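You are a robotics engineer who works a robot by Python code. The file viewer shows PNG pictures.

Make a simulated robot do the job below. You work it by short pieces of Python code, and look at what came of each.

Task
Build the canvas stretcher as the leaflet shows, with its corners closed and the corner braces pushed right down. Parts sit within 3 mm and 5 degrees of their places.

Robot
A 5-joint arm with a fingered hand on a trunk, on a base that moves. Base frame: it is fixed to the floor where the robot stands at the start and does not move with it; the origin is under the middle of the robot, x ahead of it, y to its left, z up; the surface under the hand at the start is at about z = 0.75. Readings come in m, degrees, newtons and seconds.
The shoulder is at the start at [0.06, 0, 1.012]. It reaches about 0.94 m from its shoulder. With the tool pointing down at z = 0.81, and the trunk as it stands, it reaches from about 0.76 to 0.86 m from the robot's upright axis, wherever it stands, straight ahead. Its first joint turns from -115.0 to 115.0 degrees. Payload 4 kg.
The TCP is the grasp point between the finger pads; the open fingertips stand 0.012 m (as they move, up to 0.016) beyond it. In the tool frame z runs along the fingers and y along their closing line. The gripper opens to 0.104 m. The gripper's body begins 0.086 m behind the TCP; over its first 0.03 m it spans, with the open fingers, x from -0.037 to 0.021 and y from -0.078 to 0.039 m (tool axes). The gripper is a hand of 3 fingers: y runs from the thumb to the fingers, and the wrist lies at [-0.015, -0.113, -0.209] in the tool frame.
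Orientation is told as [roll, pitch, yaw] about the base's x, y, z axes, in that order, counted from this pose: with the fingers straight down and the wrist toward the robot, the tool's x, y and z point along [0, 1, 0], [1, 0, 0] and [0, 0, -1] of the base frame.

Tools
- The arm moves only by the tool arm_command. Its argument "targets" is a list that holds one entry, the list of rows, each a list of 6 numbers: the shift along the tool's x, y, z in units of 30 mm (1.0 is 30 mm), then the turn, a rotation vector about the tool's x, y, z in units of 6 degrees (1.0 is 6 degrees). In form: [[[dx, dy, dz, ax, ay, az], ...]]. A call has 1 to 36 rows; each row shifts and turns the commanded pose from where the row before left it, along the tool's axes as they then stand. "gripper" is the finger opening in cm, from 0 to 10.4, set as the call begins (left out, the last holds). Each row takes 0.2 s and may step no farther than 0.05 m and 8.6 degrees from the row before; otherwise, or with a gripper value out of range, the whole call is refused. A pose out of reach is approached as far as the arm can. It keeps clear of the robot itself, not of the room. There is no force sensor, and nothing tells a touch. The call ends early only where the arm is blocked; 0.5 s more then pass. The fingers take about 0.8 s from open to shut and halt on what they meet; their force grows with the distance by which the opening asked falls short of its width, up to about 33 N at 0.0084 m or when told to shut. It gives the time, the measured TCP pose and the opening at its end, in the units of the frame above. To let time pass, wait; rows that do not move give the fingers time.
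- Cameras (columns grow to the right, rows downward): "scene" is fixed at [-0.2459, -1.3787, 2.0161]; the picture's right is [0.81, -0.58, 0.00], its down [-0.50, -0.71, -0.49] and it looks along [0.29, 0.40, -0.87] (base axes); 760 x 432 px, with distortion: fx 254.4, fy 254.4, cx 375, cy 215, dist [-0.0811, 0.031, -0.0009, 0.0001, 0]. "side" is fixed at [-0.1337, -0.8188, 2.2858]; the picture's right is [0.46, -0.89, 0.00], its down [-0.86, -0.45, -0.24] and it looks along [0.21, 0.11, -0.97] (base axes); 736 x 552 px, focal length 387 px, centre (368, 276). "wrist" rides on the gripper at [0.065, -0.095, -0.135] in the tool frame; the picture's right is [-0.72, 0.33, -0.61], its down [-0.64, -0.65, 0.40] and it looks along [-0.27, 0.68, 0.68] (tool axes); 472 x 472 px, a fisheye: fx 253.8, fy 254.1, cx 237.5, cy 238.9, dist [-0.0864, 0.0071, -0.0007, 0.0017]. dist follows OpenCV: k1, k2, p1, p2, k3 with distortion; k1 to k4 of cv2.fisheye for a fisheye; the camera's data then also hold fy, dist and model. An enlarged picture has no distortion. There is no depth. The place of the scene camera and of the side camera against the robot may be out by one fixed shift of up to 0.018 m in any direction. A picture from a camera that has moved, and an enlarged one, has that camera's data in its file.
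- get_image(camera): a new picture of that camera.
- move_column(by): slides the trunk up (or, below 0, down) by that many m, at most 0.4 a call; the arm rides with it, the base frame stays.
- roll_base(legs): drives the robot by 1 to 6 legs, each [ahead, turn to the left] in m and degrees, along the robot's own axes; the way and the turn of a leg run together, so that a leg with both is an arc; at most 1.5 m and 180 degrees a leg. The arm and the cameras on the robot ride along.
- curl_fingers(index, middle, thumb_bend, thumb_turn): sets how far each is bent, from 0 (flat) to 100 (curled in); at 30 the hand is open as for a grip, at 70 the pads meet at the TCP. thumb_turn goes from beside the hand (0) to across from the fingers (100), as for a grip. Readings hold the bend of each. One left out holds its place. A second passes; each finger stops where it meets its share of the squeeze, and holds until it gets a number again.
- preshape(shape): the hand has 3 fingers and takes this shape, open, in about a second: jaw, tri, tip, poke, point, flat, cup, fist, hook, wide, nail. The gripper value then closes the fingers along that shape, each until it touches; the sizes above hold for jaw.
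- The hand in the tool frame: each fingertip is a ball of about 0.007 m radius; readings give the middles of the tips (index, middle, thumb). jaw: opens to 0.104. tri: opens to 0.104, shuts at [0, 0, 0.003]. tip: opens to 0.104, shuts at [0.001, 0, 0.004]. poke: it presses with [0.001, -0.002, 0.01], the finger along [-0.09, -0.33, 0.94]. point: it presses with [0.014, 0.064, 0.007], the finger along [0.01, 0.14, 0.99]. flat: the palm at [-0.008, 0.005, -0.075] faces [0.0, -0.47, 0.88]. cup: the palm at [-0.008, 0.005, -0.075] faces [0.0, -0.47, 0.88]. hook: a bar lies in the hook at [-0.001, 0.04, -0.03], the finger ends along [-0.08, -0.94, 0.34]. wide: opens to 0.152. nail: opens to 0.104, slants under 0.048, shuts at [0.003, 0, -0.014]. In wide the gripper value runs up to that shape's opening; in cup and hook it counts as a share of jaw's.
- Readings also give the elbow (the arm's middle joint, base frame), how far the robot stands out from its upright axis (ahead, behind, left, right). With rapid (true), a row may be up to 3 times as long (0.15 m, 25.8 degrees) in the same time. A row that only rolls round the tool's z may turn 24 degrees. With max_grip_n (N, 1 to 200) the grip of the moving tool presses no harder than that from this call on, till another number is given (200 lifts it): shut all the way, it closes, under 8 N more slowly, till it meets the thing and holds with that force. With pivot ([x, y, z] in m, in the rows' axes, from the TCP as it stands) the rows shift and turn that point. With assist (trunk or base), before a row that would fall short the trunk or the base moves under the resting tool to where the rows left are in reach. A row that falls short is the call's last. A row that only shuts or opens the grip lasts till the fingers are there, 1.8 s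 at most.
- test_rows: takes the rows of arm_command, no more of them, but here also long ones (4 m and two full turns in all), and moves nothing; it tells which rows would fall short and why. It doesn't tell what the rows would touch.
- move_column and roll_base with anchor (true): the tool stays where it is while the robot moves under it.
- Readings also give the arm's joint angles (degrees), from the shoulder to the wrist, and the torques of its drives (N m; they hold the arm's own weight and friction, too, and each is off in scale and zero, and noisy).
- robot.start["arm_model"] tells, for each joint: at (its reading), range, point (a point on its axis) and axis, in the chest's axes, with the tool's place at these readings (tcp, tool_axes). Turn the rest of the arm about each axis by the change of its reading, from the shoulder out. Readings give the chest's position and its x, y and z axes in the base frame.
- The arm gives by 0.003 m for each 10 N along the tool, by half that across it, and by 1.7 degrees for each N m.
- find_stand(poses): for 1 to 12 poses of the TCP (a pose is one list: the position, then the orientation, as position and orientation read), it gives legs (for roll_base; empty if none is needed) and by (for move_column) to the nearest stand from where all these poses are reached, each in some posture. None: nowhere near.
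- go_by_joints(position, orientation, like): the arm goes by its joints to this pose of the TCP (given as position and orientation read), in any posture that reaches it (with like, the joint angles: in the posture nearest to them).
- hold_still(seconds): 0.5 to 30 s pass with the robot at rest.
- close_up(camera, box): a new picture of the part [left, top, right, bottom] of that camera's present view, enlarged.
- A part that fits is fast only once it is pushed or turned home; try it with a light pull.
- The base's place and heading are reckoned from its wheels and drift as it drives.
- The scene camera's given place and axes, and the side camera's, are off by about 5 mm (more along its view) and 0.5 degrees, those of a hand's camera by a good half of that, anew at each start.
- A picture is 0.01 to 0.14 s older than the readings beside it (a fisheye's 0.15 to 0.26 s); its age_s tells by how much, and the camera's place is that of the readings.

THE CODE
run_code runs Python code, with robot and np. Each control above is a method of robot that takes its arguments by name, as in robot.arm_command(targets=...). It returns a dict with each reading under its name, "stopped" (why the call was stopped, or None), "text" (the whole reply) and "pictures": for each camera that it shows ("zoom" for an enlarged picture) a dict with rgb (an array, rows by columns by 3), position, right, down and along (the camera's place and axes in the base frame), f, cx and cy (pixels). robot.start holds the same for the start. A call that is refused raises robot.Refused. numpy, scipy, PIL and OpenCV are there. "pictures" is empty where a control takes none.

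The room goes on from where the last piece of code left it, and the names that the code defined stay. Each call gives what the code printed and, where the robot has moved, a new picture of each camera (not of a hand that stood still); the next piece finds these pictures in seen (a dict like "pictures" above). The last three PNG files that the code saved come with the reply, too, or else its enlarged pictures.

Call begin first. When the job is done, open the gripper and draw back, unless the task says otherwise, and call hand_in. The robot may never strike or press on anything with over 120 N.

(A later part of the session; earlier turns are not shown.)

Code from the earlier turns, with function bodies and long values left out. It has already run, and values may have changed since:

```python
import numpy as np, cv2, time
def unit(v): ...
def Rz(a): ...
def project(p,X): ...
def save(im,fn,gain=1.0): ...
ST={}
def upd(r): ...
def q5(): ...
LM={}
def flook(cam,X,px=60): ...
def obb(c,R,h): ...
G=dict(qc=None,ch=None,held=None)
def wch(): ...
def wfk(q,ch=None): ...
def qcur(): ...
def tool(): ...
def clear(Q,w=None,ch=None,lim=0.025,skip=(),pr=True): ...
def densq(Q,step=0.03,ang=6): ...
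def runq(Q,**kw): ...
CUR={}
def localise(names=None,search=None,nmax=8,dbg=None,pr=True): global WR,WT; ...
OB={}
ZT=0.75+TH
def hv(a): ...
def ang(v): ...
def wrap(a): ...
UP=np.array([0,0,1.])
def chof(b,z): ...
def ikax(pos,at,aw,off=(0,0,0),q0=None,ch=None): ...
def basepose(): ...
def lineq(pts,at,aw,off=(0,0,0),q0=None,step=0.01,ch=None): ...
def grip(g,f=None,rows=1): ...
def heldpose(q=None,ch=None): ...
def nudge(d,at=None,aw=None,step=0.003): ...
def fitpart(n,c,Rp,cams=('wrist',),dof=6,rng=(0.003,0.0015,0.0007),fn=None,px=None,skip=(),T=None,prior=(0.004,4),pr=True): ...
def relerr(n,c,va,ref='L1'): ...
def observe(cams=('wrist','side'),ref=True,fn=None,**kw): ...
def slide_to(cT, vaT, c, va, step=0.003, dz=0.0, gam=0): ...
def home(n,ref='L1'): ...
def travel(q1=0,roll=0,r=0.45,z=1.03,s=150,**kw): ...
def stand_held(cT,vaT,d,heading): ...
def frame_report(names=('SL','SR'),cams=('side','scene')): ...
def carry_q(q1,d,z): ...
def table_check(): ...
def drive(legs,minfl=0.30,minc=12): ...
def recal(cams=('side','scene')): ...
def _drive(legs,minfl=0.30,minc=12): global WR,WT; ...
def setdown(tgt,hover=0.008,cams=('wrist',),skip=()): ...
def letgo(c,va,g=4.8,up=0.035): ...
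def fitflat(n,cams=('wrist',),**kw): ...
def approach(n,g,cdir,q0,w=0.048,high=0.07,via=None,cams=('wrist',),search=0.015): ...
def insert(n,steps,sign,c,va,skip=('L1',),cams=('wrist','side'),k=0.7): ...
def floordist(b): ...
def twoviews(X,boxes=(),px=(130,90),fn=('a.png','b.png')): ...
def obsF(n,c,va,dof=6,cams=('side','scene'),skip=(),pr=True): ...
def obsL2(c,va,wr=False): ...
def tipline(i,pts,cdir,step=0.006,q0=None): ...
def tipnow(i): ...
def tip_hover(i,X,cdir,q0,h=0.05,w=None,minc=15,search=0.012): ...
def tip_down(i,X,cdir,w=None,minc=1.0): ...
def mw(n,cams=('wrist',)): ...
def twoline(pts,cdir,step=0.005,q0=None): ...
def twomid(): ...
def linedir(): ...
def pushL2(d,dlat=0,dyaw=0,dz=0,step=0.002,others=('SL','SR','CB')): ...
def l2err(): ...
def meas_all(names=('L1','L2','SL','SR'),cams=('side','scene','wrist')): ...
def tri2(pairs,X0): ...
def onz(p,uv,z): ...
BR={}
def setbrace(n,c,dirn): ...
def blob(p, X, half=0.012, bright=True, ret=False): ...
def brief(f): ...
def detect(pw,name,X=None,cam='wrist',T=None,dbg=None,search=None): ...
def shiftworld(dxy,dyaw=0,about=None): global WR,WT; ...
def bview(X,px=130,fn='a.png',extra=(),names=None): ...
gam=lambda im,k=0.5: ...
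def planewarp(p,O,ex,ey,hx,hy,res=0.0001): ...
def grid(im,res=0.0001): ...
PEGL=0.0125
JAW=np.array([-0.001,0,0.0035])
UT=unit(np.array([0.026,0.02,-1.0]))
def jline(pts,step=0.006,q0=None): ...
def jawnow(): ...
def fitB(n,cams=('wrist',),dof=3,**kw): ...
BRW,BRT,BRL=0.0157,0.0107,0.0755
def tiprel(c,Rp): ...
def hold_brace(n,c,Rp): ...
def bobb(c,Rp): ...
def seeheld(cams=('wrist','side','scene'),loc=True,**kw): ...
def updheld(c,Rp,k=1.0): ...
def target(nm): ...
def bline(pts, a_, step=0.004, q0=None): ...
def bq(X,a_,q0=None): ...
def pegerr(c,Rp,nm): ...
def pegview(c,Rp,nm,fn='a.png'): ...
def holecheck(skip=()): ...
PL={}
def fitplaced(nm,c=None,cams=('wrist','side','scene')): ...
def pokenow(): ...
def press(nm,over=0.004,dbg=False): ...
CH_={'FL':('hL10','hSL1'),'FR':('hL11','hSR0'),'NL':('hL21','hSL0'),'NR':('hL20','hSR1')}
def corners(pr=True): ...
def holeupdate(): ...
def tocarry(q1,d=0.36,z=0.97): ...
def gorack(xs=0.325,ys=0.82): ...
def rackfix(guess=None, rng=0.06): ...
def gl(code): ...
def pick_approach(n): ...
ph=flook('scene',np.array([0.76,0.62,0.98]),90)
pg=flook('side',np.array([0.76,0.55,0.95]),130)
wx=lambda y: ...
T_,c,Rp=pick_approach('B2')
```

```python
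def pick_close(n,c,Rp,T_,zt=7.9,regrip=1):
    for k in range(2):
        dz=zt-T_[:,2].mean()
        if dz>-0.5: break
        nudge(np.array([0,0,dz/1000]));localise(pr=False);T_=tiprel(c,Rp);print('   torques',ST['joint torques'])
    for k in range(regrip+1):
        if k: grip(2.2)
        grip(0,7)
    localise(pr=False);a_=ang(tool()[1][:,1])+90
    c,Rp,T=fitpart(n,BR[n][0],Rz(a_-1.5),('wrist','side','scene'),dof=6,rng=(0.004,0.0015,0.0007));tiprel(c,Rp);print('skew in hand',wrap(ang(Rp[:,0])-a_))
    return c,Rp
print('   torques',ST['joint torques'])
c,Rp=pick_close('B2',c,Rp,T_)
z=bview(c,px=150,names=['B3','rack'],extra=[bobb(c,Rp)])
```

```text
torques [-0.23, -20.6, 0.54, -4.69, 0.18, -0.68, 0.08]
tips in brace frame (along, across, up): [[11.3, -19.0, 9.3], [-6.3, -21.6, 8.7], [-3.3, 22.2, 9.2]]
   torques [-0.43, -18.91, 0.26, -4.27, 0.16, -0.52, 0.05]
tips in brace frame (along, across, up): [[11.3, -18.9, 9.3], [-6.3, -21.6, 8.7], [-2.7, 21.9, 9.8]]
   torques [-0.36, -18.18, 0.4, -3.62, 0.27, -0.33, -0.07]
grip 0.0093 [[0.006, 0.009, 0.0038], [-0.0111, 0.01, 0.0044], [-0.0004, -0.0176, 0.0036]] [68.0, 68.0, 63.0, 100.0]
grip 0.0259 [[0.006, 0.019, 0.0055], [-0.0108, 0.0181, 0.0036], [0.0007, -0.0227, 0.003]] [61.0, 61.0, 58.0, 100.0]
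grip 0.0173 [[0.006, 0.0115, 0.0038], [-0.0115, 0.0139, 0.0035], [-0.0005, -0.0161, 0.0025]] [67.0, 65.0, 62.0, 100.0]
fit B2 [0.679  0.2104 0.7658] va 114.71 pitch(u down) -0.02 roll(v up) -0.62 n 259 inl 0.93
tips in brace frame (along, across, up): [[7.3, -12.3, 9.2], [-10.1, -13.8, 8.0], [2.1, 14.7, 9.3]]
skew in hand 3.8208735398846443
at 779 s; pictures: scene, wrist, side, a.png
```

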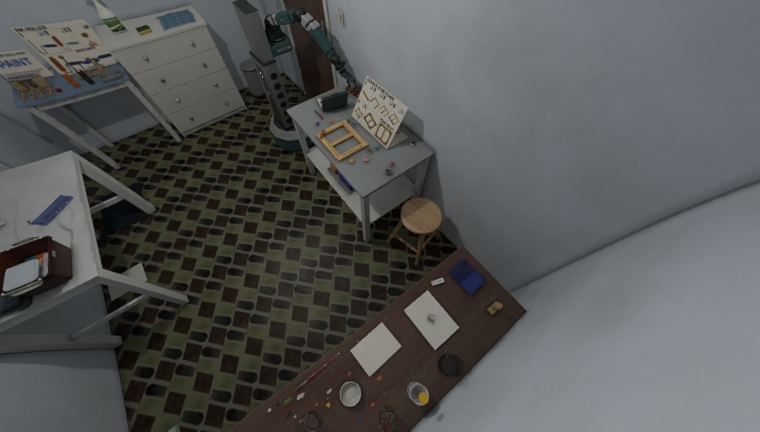

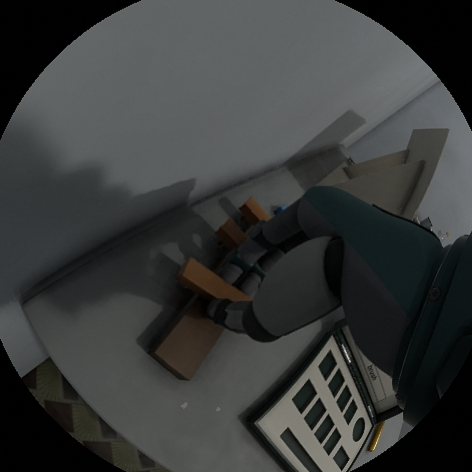

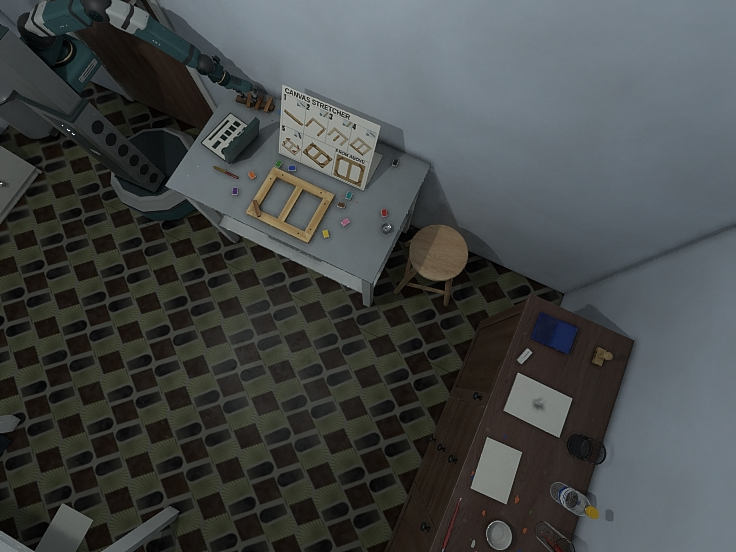

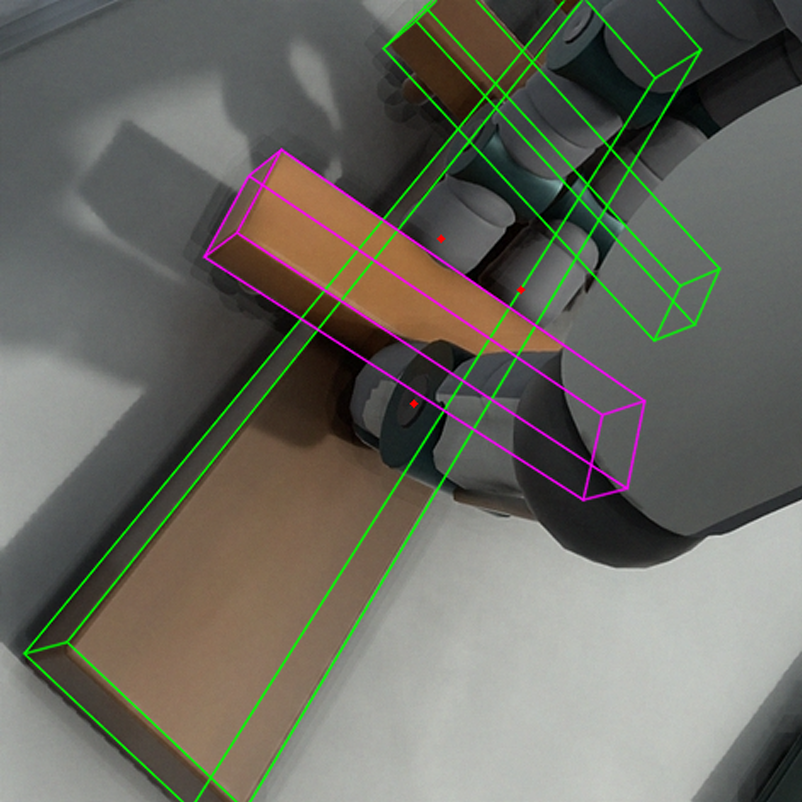

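```python
hold_brace('B2',c,Rp)
runq(jline([jawnow()+UP*0.004],step=0.002))
grip(0,7,rows=2)
c,Rp=seeheld();tiprel(c,Rp);updheld(c,Rp)
runq(jline([jawnow()+UP*0.026],step=0.005))
c,Rp=seeheld();tiprel(c,Rp);updheld(c,Rp,0.6);print(ST['gripper_width'],'skew',wrap(ang(Rp[:,0])-ang(tool()[1][:,1])-90))
for nm in ('FL','NR','FR'):
    cT,aT=target(nm)
    for d in (0.55,0.64):
        bS,p_,R_=stand_held(cT,aT+90,d,0);print(nm,d,bS,floordist(bS))
z=bview(c,px=150,names=['B3','rack'],extra=[bobb(c,Rp)])
```

```text
grip 0.0153 [[0.0064, 0.0105, 0.0031], [-0.0096, 0.0128, 0.0034], [-0.0005, -0.0161, 0.0025]] [68.0, 66.0, 63.0, 100.0]
fit B2 [0.6789 0.2107 0.7675] va 114.87 pitch(u down) -0.02 roll(v up) -0.26 n 260 inl 0.94
   change in hand: mm [0.42 0.35 0.46] deg [0.28 0.   0.07]
tips in brace frame (along, across, up): [[6.8, -12.6, 8.8], [-9.3, -13.8, 8.1], [1.7, 14.4, 8.8]]
fit B2 [0.6796 0.2106 0.7934] va 112.95 pitch(u down) -0.13 roll(v up) 0.16 n 260 inl 0.95
   change in hand: mm [ 0.65  0.06 -0.4 ] deg [ 0.43 -0.01 -1.9 ]
tips in brace frame (along, across, up): [[7.3, -12.6, 8.9], [-9.1, -12.9, 7.7], [3.2, 13.4, 9.7]]
0.0154 skew 1.988601377624974
FL 0.55 [-0.1098 -0.5825  0.    ] [('legR', 0.305), ('under', 0.412), ('st1', 0.476)]
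FL 0.64 [-0.1728 -0.6468  0.    ] [('legR', 0.367), ('under', 0.477), ('st1', 0.521)]
NR 0.55 [-0.2704 -0.8143  0.    ] [('dresser', 0.47), ('legR', 0.49), ('under', 0.602)]
NR 0.64 [-0.3332 -0.8787  0.    ] [('dresser', 0.408), ('legR', 0.571), ('st1', 0.681)]
FR 0.55 [-0.1381  0.1316  0.    ] [('legL', 0.334), ('under', 0.418), ('legR', 0.817)]
FR 0.64 [-0.2026  0.1944  0.    ] [('legL', 0.376), ('under', 0.481), ('legR', 0.901)]
at 783 s; pictures: scene, wrist, side, a.png
```

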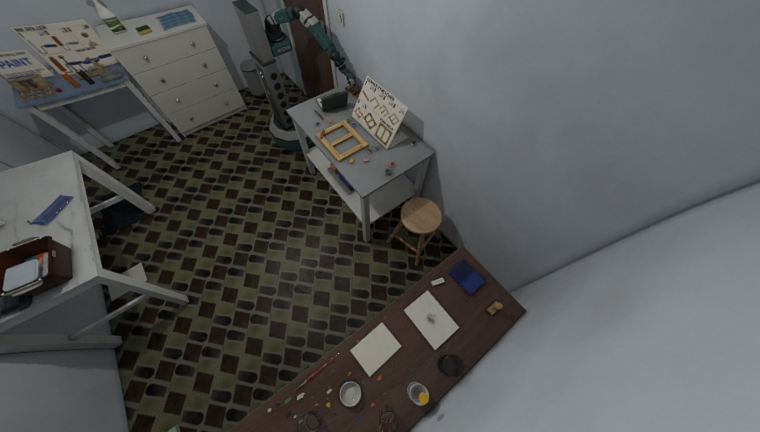

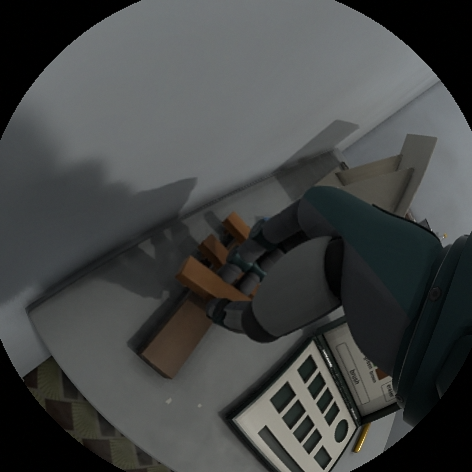

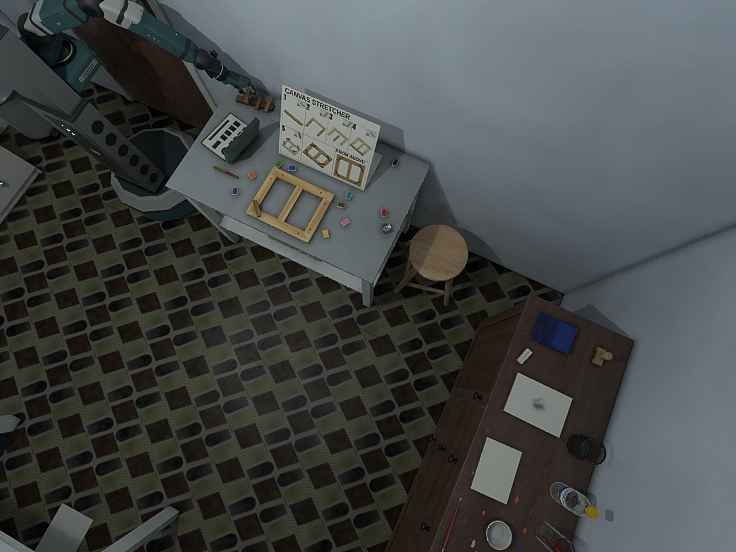

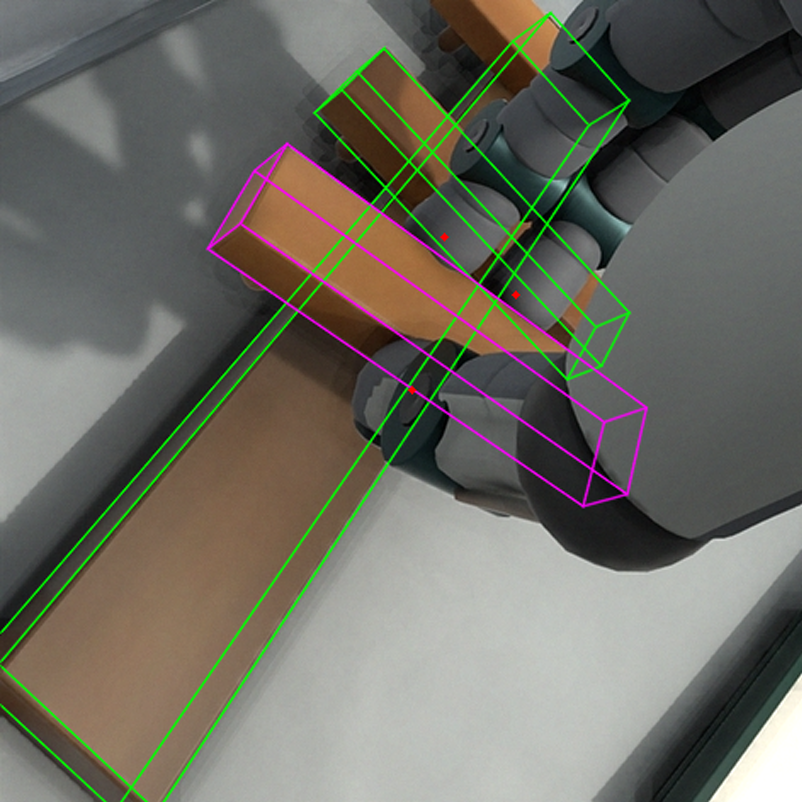

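```python
def gofront(bS,q1,xl=-0.35):
    b=basepose()
    drive([[float((xl-b[0])/np.cos(np.radians(b[2]))),0],[0,float(wrap(-90-b[2]))]])
    q=qcur().copy();q[0]=q1;Q=densq([qcur(),q],step=0.04,ang=8);clear(Q,lim=0.08);runq(Q)
    b=basepose();L=float(b[1]-bS[1])
    if L>0.75:
        L1_=float(b[1]-0.25);drive([[L1_,0]])
        localise(search=0.035,nmax=6,pr=False);b=basepose();print(b,ST['gripper_width'])
    dv=np.array([xl,bS[1]])-b[:2];h=ang(dv);legs=[]
    if abs(wrap(h-b[2]))>1.0: legs.append([0,float(wrap(h-b[2]))])
    else: h=b[2]
    legs+=[[float(np.linalg.norm(dv)),0],[0,float(wrap(bS[2]-h))]]
    drive(legs)
    localise(search=0.035,nmax=6);print(basepose(),bS,ST['gripper_width'])
cT,aT=target('FL');bS,p_,R_=stand_held(cT,aT+90,0.635,0)
qc=carry_q(66,0.36,0.96)
Q=jline([jawnow()+UP*0.03],step=0.012);Q=list(Q)+list(densq([Q[-1],qc],step=0.025,ang=6))[1:]
L=clear(Q,lim=0.04);assert L[0][0]>8;runq(Q)
gofront(bS,-46)
c,Rp=seeheld(loc=False);tiprel(c,Rp)
z=bview(c,px=150,names=[],extra=[bobb(c,Rp)])
```

```text
clear: [(18.4, 'rack', 'held', 0), (26.4, 'B3', 'middle', 0), (28.3, 'B3', 'index', 0), (28.5, 'rack', 'thumb', 0), (29.3, 'B3', 'held', 0), (29.8, 'rack', 'index', 0), (29.8, 'rack', 'middle', 0), (30.8, 'table', 'held', 0)]
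end [ -0.35     0.8124 -90.    ] floor {} arm []
odometry [ -0.3494   0.8078 -91.0019] taken [ -0.3497   0.8101 -90.501 ]
clear: []
end [ -0.3538   0.25   -90.4322] floor {} arm []
odometry [ -0.3525   0.2656 -89.9965] taken [ -0.3532   0.2578 -90.2144]
[ -0.367    0.2656 -91.5447] 0.0126
end [-0.35   -0.6432  0.    ] floor {} arm []
odometry [-0.3656 -0.6509 -0.4193] taken [-0.3578 -0.647  -0.2097]
loc shift mm [-9.9 -2.1 -0.4] deg [-0.    0.03  1.09] {'yellow': 0.06, 'pink': 0.09, 'sr': 0.24, 'purple': 0.17, 'hSL1': 0.19, 'orange': 0.1}
tool [ 0.0149 -0.2954  0.9636] [ 1.61 -1.17 44.62] model tilt err [ 0.09 -0.06 -0.02]
[-0.3605 -0.6551  0.7977] [-0.1693 -0.6432  0.    ] 0.0117
fit B2 [ 0.0146 -0.2965  0.9508] va -130.50 pitch(u down) -2.81 roll(v up) -0.83 n 227 inl 0.88
   change in hand: mm [ 0.22 -0.59 -0.97] deg [-0.65 -2.76  2.11]
tips in brace frame (along, across, up): [[6.1, -11.8, 8.1], [-10.7, -12.2, 8.9], [3.1, 13.1, 8.7]]
at 813 s; pictures: scene, wrist, side, a.png
```

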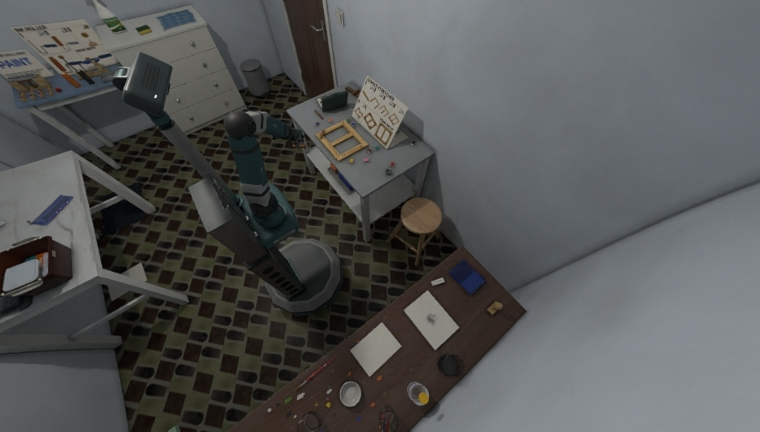

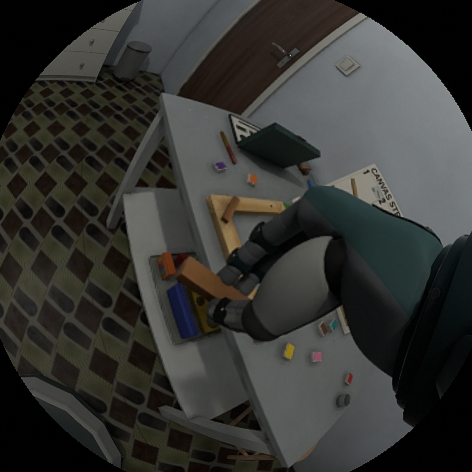

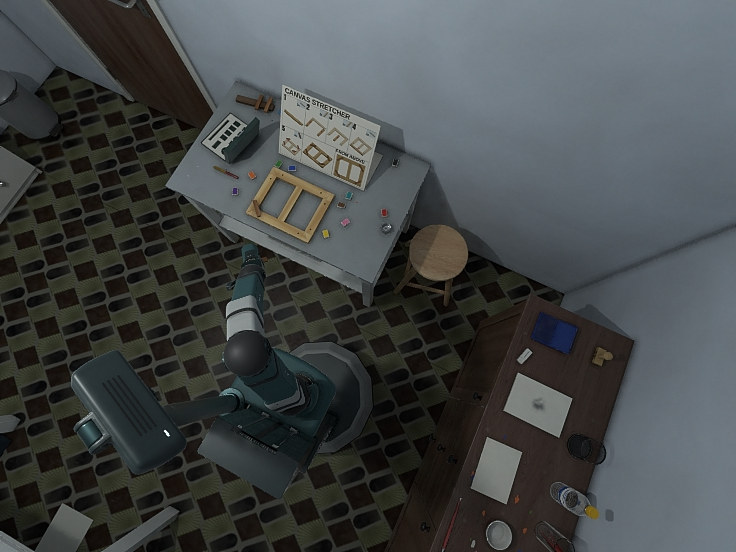

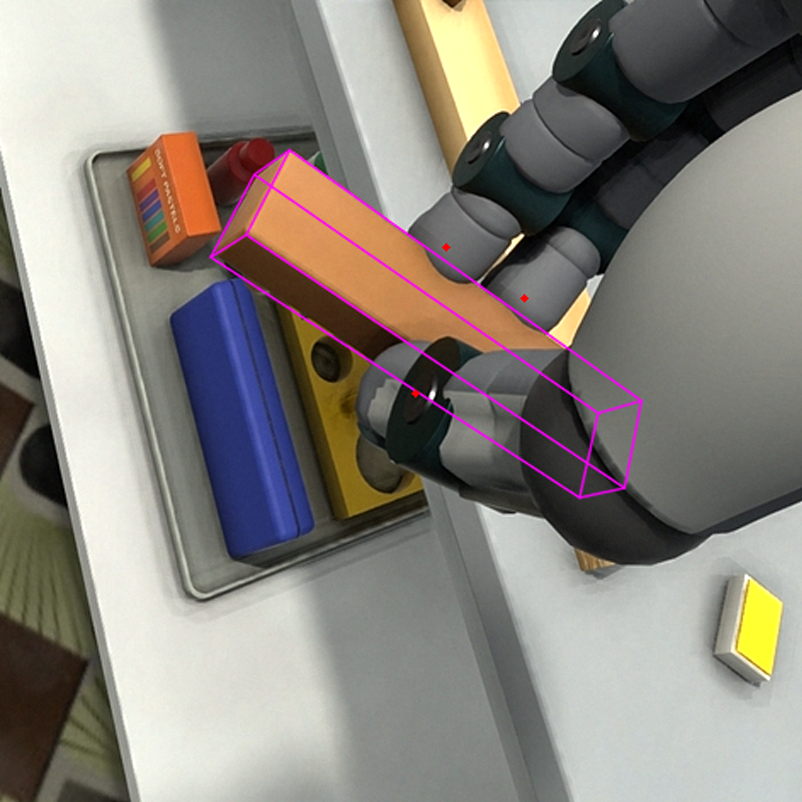

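```python
updheld(c,Rp,0.6)
def finalroll(nm,dmax=0.65,dmin=0.45):
    cT,aT=target(nm);b=basepose();best=None
    for L in np.arange(0,0.3,0.01):
        bb=np.r_[b[:2]+L*hv(b[2])[:2],b[2]];fd=floordist(bb)[0][1]
        if fd<0.345: break
        ch=chof(bb,wch()[0][2]);q,ok=ikax(cT+UP*0.02,G['hR'][:,1],hv(aT+90),off=G['hp'],q0=np.array([qcur()[0],70,60,10,0.]),ch=ch)
        if not ok or q[2]<35: continue
        pit=np.degrees(np.arcsin(-heldpose(q,ch)[1][2,0]))
        if best is None or abs(pit)<abs(best[1]): best=(L,pit,fd,q)
    print('roll',best);return best
best=finalroll('FL');assert best and abs(best[1])<2
drive([[float(best[0]),0]]);localise(search=0.015,nmax=6,pr=False);print(basepose())
def hover_corner(nm):
    cT,aT=target(nm)
    q1=bq(cT+UP*0.06,aT);q2=bq(cT+UP*(PEGL+0.007),aT,q1)
    Q=densq([qcur(),q1],step=0.022,ang=6);Q=list(Q)+list(densq([q1,q2],step=0.009,ang=5))[1:]
    L=clear(Q,lim=0.03);assert not L or L[0][0]>3
    for k in CH_[nm]: LM[k]['off']=True
    runq(Q);c,Rp=seeheld();tiprel(c,Rp);e=pegerr(c,Rp,nm);print(ST['gripper_width']);return c,Rp,e
c,Rp,e=hover_corner('FL')
z=bview(c,px=130,names=[],extra=[bobb(c,Rp)])
twoviews(c,[bobb(c,Rp)],px=(45,35),fn=('b.png','c.png'))
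```

```text
roll (np.float64(0.15), np.float64(-1.353949250177098), 0.405, array([-43.0851,  77.6173,  39.8507,  24.8548,   1.9918]))
end [-0.2105 -0.653   0.7977] floor {'legR': 0.405} arm []
odometry [-0.2082 -0.6524  0.9271] taken [-0.2093 -0.6527  0.8624]
[-0.208  -0.6514  0.7249]
  q [-43.2013  71.9255  44.466   25.9243   2.0466] True pitch -1.38
  q [-43.2017  76.7771  41.6825  23.8562   2.0471] True pitch -1.38
clear: [(7.2, 'SL', 'held', 26), (7.5, 'L1', 'held', 26), (21.6, 'L1', 'index', 26), (21.6, 'SL', 'index', 26), (21.8, 'L1', 'middle', 26), (21.8, 'SL', 'middle', 26), (22.0, 'SL', 'thumb', 26), (22.8, 'L1', 'thumb', 26), (24.9, 'table', 'held', 26)]
fit B2 [ 0.4064 -0.0969  0.7868] va -134.75 pitch(u down) 1.41 roll(v up) -0.37 n 210 inl 0.92
   change in hand: mm [-0.82  0.19  0.25] deg [-0.2   2.79 -1.  ]
tips in brace frame (along, across, up): [[6.8, -12.0, 7.9], [-10.8, -13.0, 7.9], [3.0, 12.8, 8.3]]
  peg tips vs holes (along, across, up) mm: [[-1.85, -0.43, 5.89], [-1.34, 0.55, 7.22]]  pitch 1.4 roll -0.4
0.0116
at 822 s; pictures: scene, wrist, side, a.png, b.png, c.png
```

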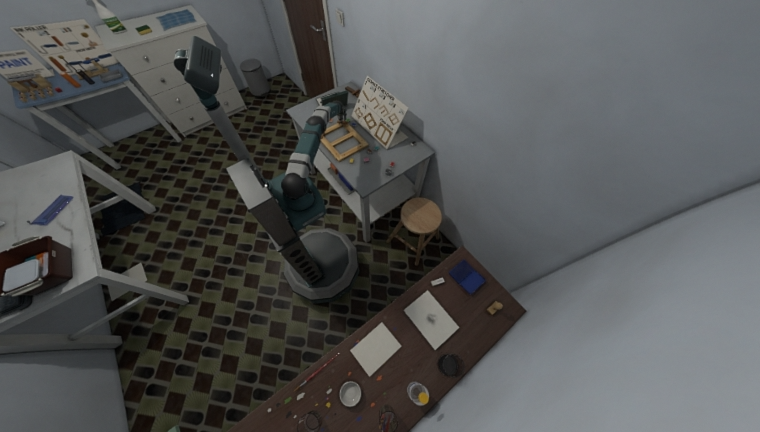

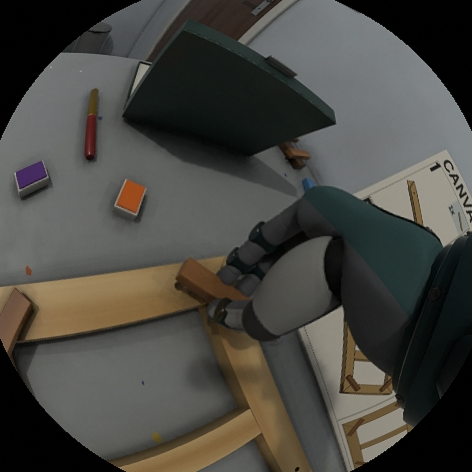

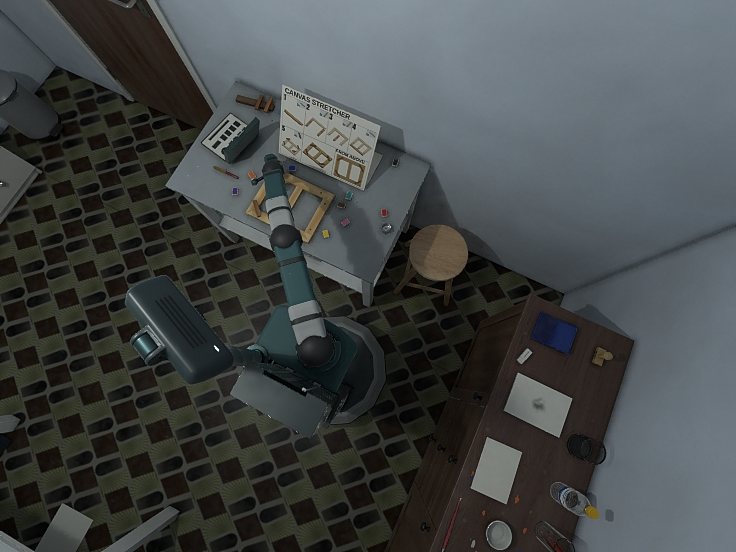

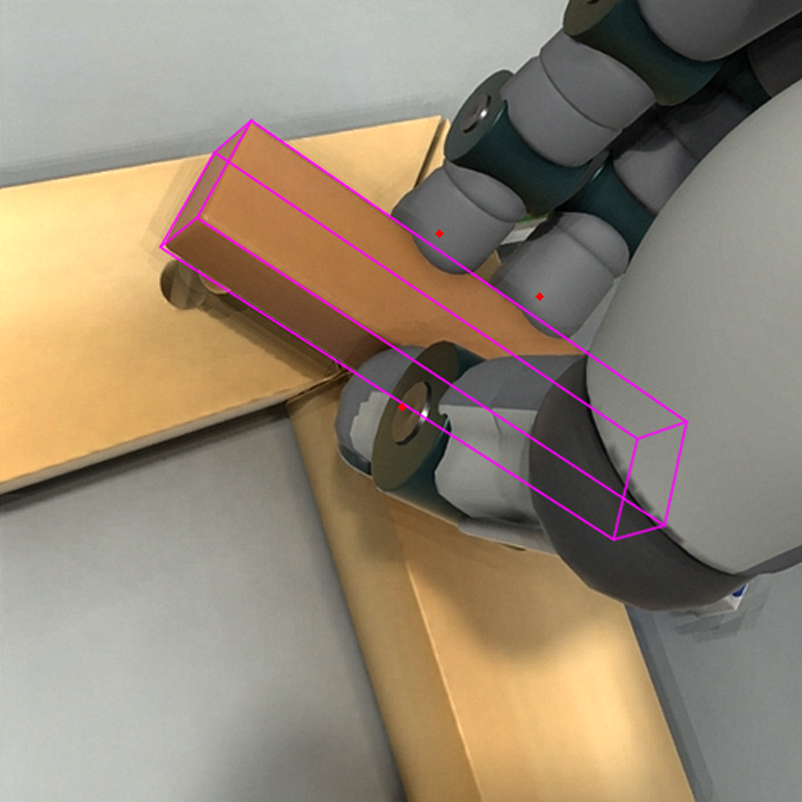

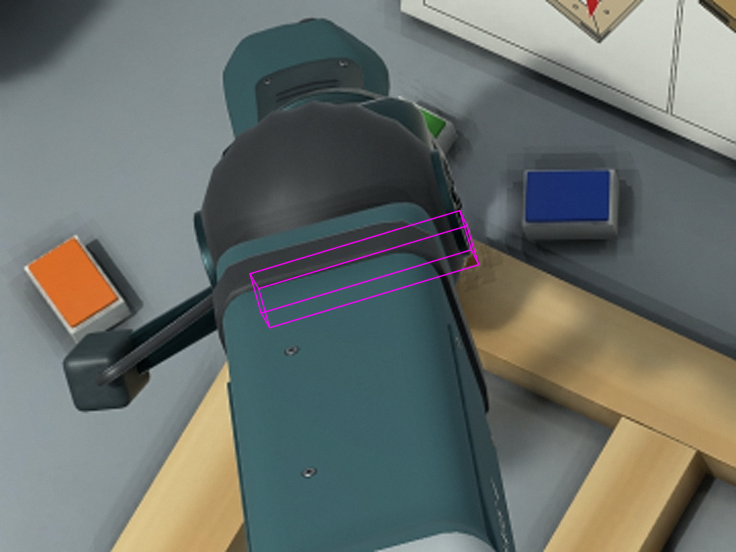

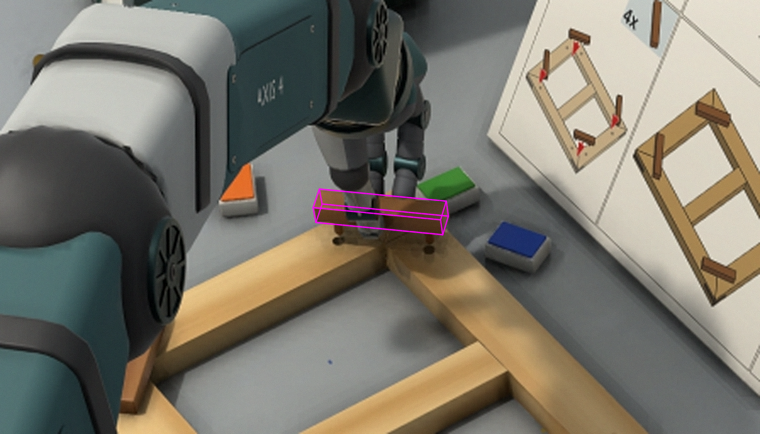

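```python
def stepto(nm,h,c,Rp,k=0.8,off=(0,0),step=0.002,via=None):
    updheld(c,Rp,k);cT,aT=target(nm);cc,Rr=heldpose()
    o=hv(aT)*off[0]+hv(aT+90)*off[1]
    # aim the peg tips, not the body, while they are above the holes
    if h>PEGL-0.005: o=o+(Rr[:,2]-UP*Rr[2,2])@hv(aT)*hv(aT)*PEGL*0.7
    pts=([cT+o+UP*via] if via else [])+[cT+o+UP*h]
    runq(bline(pts,aT,step=step))
    c,Rp=seeheld(cams=CAMS);e=pegerr(c,Rp,nm);print('  width',ST['gripper_width'],'height %.2f'%(1000*(c[2]-ZT)));return c,Rp,e
CAMS=('wrist','scene')
c,Rp,e=stepto('FL',PEGL+0.0025,c,Rp)
pegview(c,Rp,'FL')
```

```text
fit B2 [ 0.4057 -0.0961  0.7827] va -133.74 pitch(u down) 1.95 roll(v up) 0.00 n 210 inl 0.92
   change in hand: mm [-0.21 -0.2  -0.17] deg [ 0.11  0.57 -0.  ]
  peg tips vs holes (along, across, up) mm: [[-1.0, -0.01, 1.58], [-0.48, 0.02, 3.41]]  pitch 1.9 roll 0.0
  width 0.0116 height 14.99
at 823 s; pictures: scene, wrist, side, a.png
```

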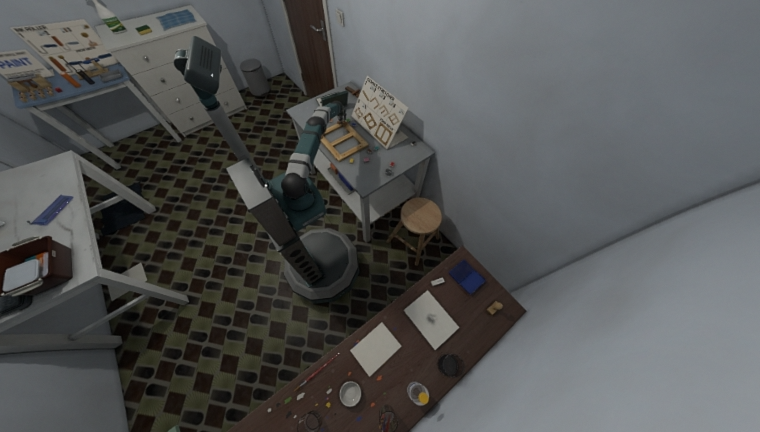

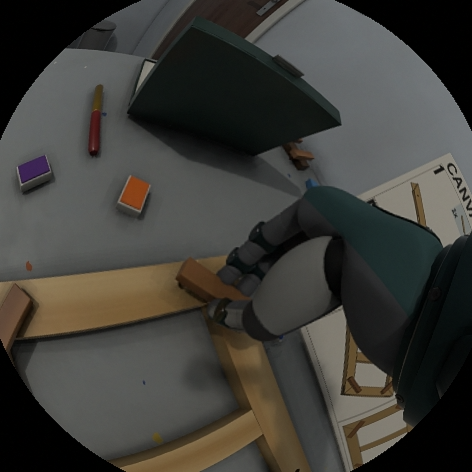

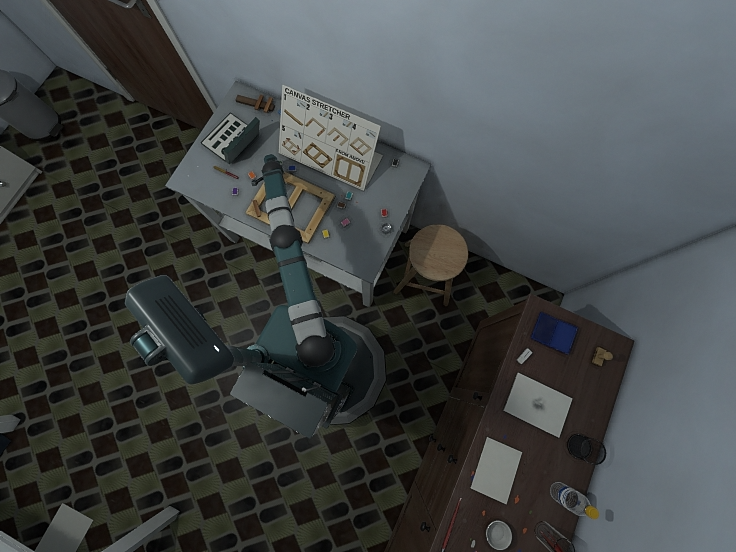

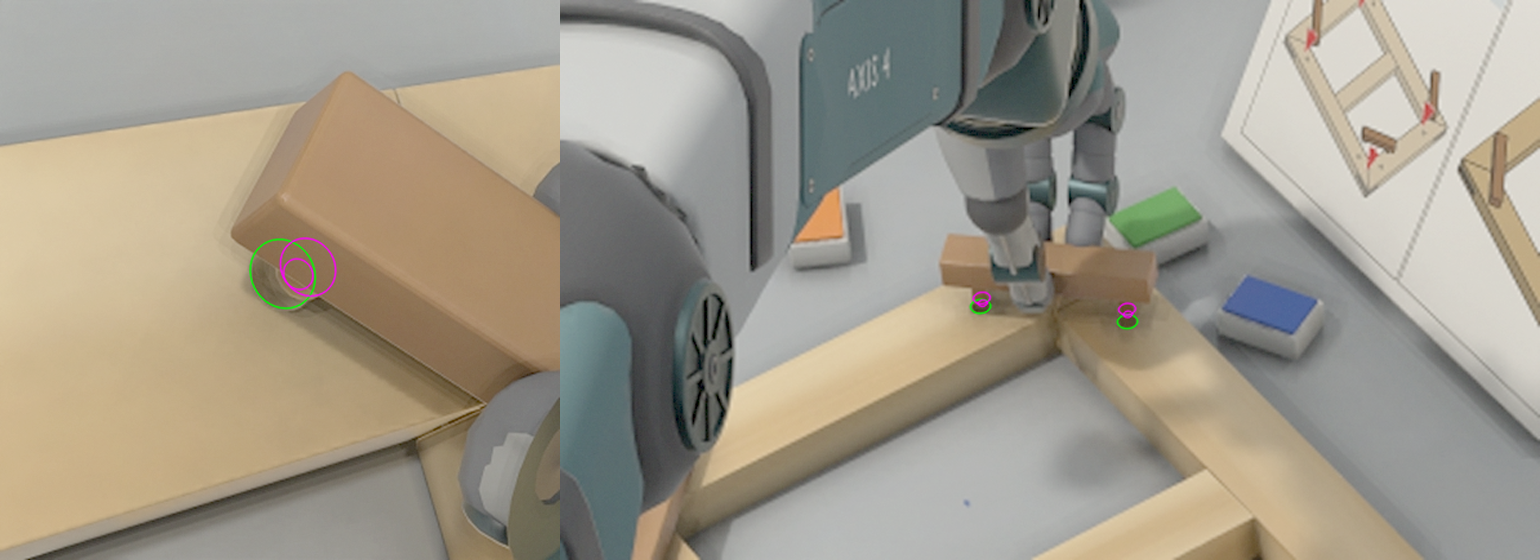

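```python
c,Rp,e=stepto('FL',PEGL-0.004,c,Rp,via=PEGL+0.0012,step=0.0012)
assert e[:,2].max()<-0.001
c,Rp,e=stepto('FL',0.003,c,Rp,step=0.0012)
holecheck()
pegview(c,Rp,'FL')
```

```text
fit B2 [ 0.4061 -0.0954  0.7762] va -133.15 pitch(u down) 1.09 roll(v up) -0.27 n 211 inl 0.92
   change in hand: mm [-0.17 -0.51 -0.66] deg [-0.27 -0.76  0.6 ]
  peg tips vs holes (along, across, up) mm: [[-0.6, -0.54, -4.46], [-0.1, -1.06, -3.44]]  pitch 1.1 roll -0.3
  width 0.0118 height 8.54
fit B2 [ 0.4047 -0.0955  0.7711] va -134.03 pitch(u down) 2.30 roll(v up) 2.58 n 210 inl 0.90
   change in hand: mm [0.04 1.14 0.8 ] deg [ 2.67  1.34 -0.52]
  peg tips vs holes (along, across, up) mm: [[0.09, 0.66, -10.18], [0.62, 0.97, -8.01]]  pitch 2.3 roll 2.6
  width 0.0119 height 3.38
holes moved (right,away): {'hL11': (-0.11, -0.04), 'hSR0': (-0.01, -0.06), 'hSR1': (-0.05, -0.11), 'hL20': (-0.08, -0.23)}
at 827 s; pictures: scene, wrist, side, a.png
```

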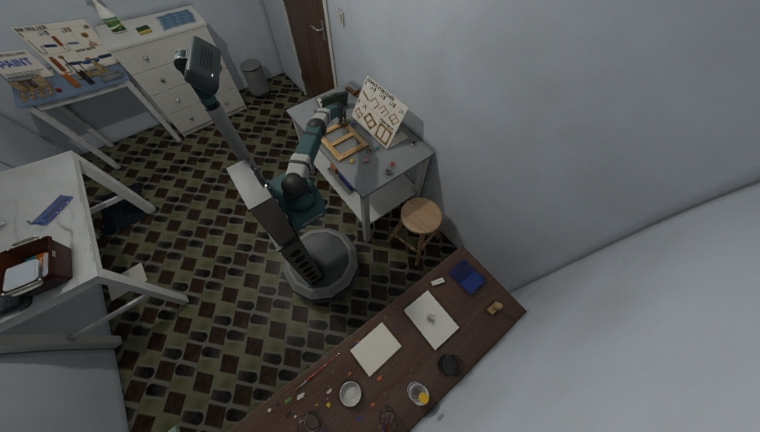

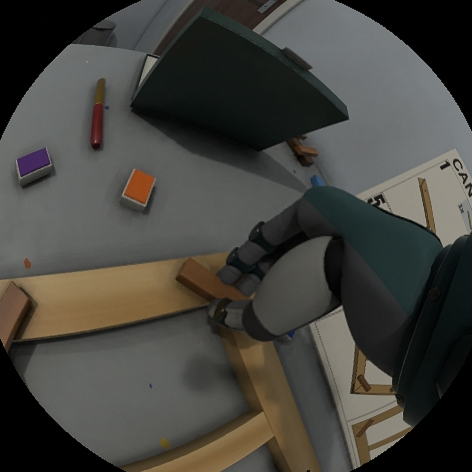

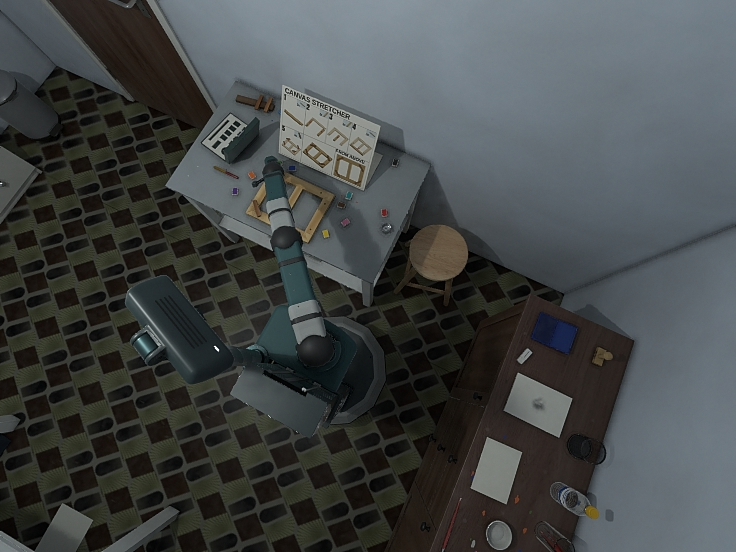

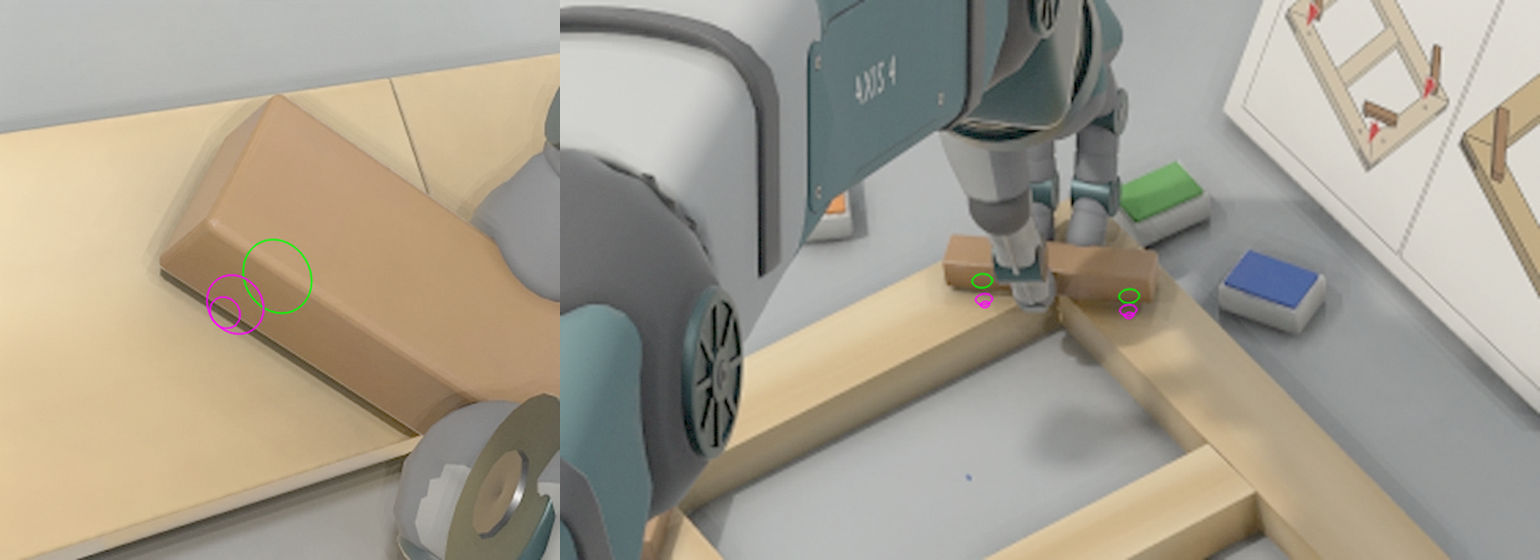

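```python
def finish(nm):
    nudge(np.array([0,0,-0.0022]))
    grip(2.8);G['held']=None
    p_,R_=tool();runq(lineq([p_+UP*0.045],R_.T@UP,UP,off=np.zeros(3),step=0.007))
    upd(robot.preshape(shape='poke'));localise(pr=False,nmax=6)
    c,Rp=fitplaced(nm);OB['b'+nm]=bobb(c,Rp);holecheck();return c,Rp
c,Rp=finish('FL')
z=bview(c,px=130,names=[],extra=[bobb(c,Rp)])
```

```text
grip 0.0276 [[0.0057, 0.0217, 0.0044], [-0.0116, 0.0206, 0.0039], [-0.0001, -0.0229, 0.0026]] [59.0, 59.0, 58.0, 100.0]
FL brace: height 0.08 (ends -0.16 / 0.31) along 0.48 across -0.49 yaw -0.15 roll -1.1
holes moved (right,away): {'hL11': (-0.25, -0.03), 'hSR0': (-0.03, -0.07), 'hSR1': (-0.05, -0.09), 'hL20': (-0.14, -0.19)}
at 833 s; pictures: scene, wrist, side, a.png
```

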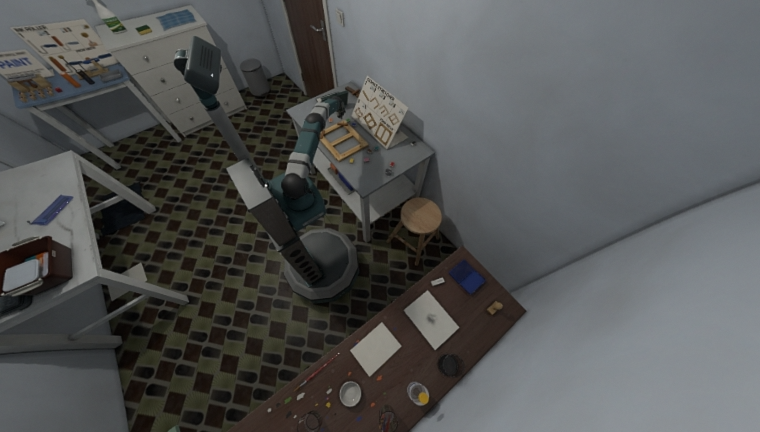

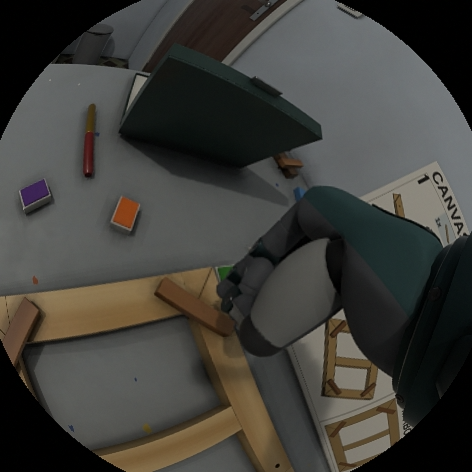

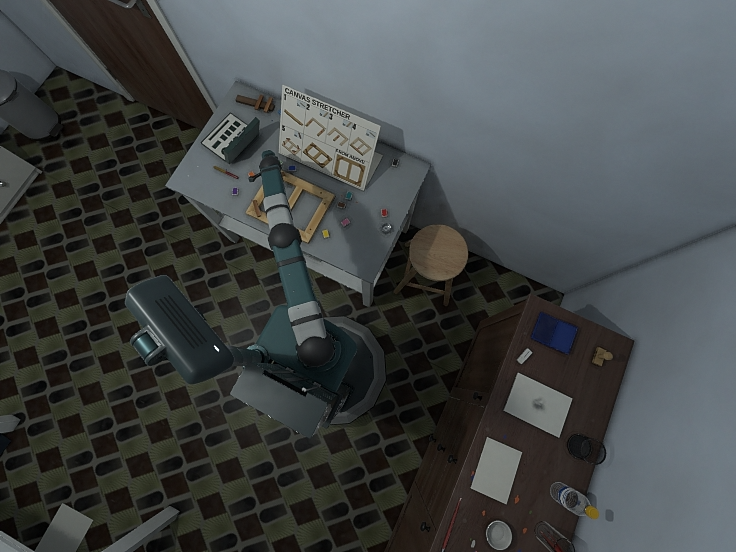

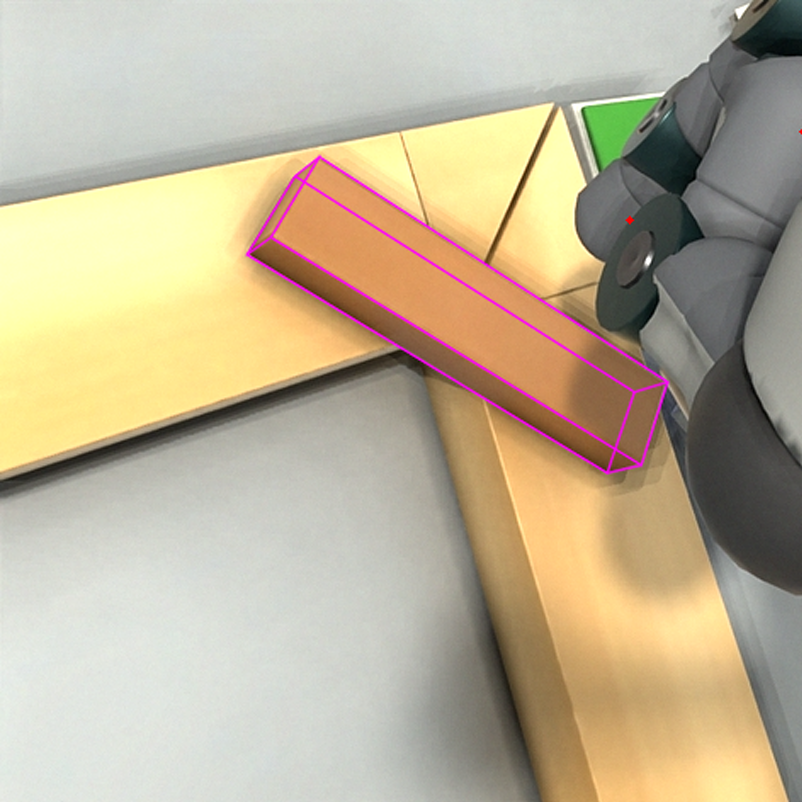

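```python
UPF=-unit(np.array([-0.01,-0.33,0.94]));POKE=np.array([0.001,0.001,0.0118])
def press(nm,over=0.0035):
    c,Rp=PL[nm]
    q,ok=ikax(np.r_[c[:2],ZT+BRT+0.035],UPF,UP,off=POKE,q0=qcur());assert ok
    Q=densq([qcur(),q],step=0.012,ang=5);L=clear(Q,lim=0.02,pr=False);assert not L or L[0][0]>8,L;runq(Q);localise(pr=False,nmax=5)
    for s in (1,-1):
        X=np.r_[(c+Rp[:,0]*s*0.025)[:2],ZT+BRT]
        runq(lineq([X+UP*0.012,X+UP*0.004],UPF,UP,off=POKE,step=0.007))
        localise(pr=False,nmax=5);e=X-pokenow()
        if np.linalg.norm(e[:2])>0.0025: nudge(np.r_[e[:2],0]);localise(pr=False,nmax=5)
        p0=pokenow();t0=np.array(ST['joint torques']);f0=ST['fingertips'][0]
        runq(lineq([np.r_[p0[:2],X[2]-over]],UPF,UP,off=POKE,step=0.002))
        print(' off',np.round(e*1000,1),'tip',f0,'->',ST['fingertips'][0],'torque change',np.round(np.array(ST['joint torques'])-t0,1))
        runq(lineq([np.r_[p0[:2],X[2]+0.012]],UPF,UP,off=POKE,step=0.005))
    runq(lineq([np.r_[c[:2],ZT+BRT+0.045]],UPF,UP,off=POKE,step=0.01));localise(pr=False,nmax=5)
    c,Rp=fitplaced(nm);OB['b'+nm]=bobb(c,Rp);holecheck();return c,Rp
c,Rp=press('FL')
z=bview(c,px=130,names=[],extra=[bobb(c,Rp)])
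```

```text
off [-0.4  0.2 -2.4] tip [0.0016, 0.0002, 0.0024] -> [0.0016, 0.0002, 0.0024] torque change [-0.2  2.3  0.1  0.4  0.1  0.5 -0. ]
 off [-0.1  0.  -4.5] tip [0.0021, 0.0012, 0.0028] -> [0.0021, 0.0012, 0.0028] torque change [-0.5  0.8 -0.1  0.3  0.   0.3  0.1]
FL brace: height -0.40 (ends -1.00 / 0.19) along 0.36 across -0.77 yaw -1.05 roll -1.5
holes moved (right,away): {'hL11': (-0.25, -0.01), 'hSR0': (-0.0, -0.06), 'hSR1': (-0.05, -0.09), 'hL20': (-0.09, -0.24)}
at 846 s; pictures: scene, wrist, side, a.png
```

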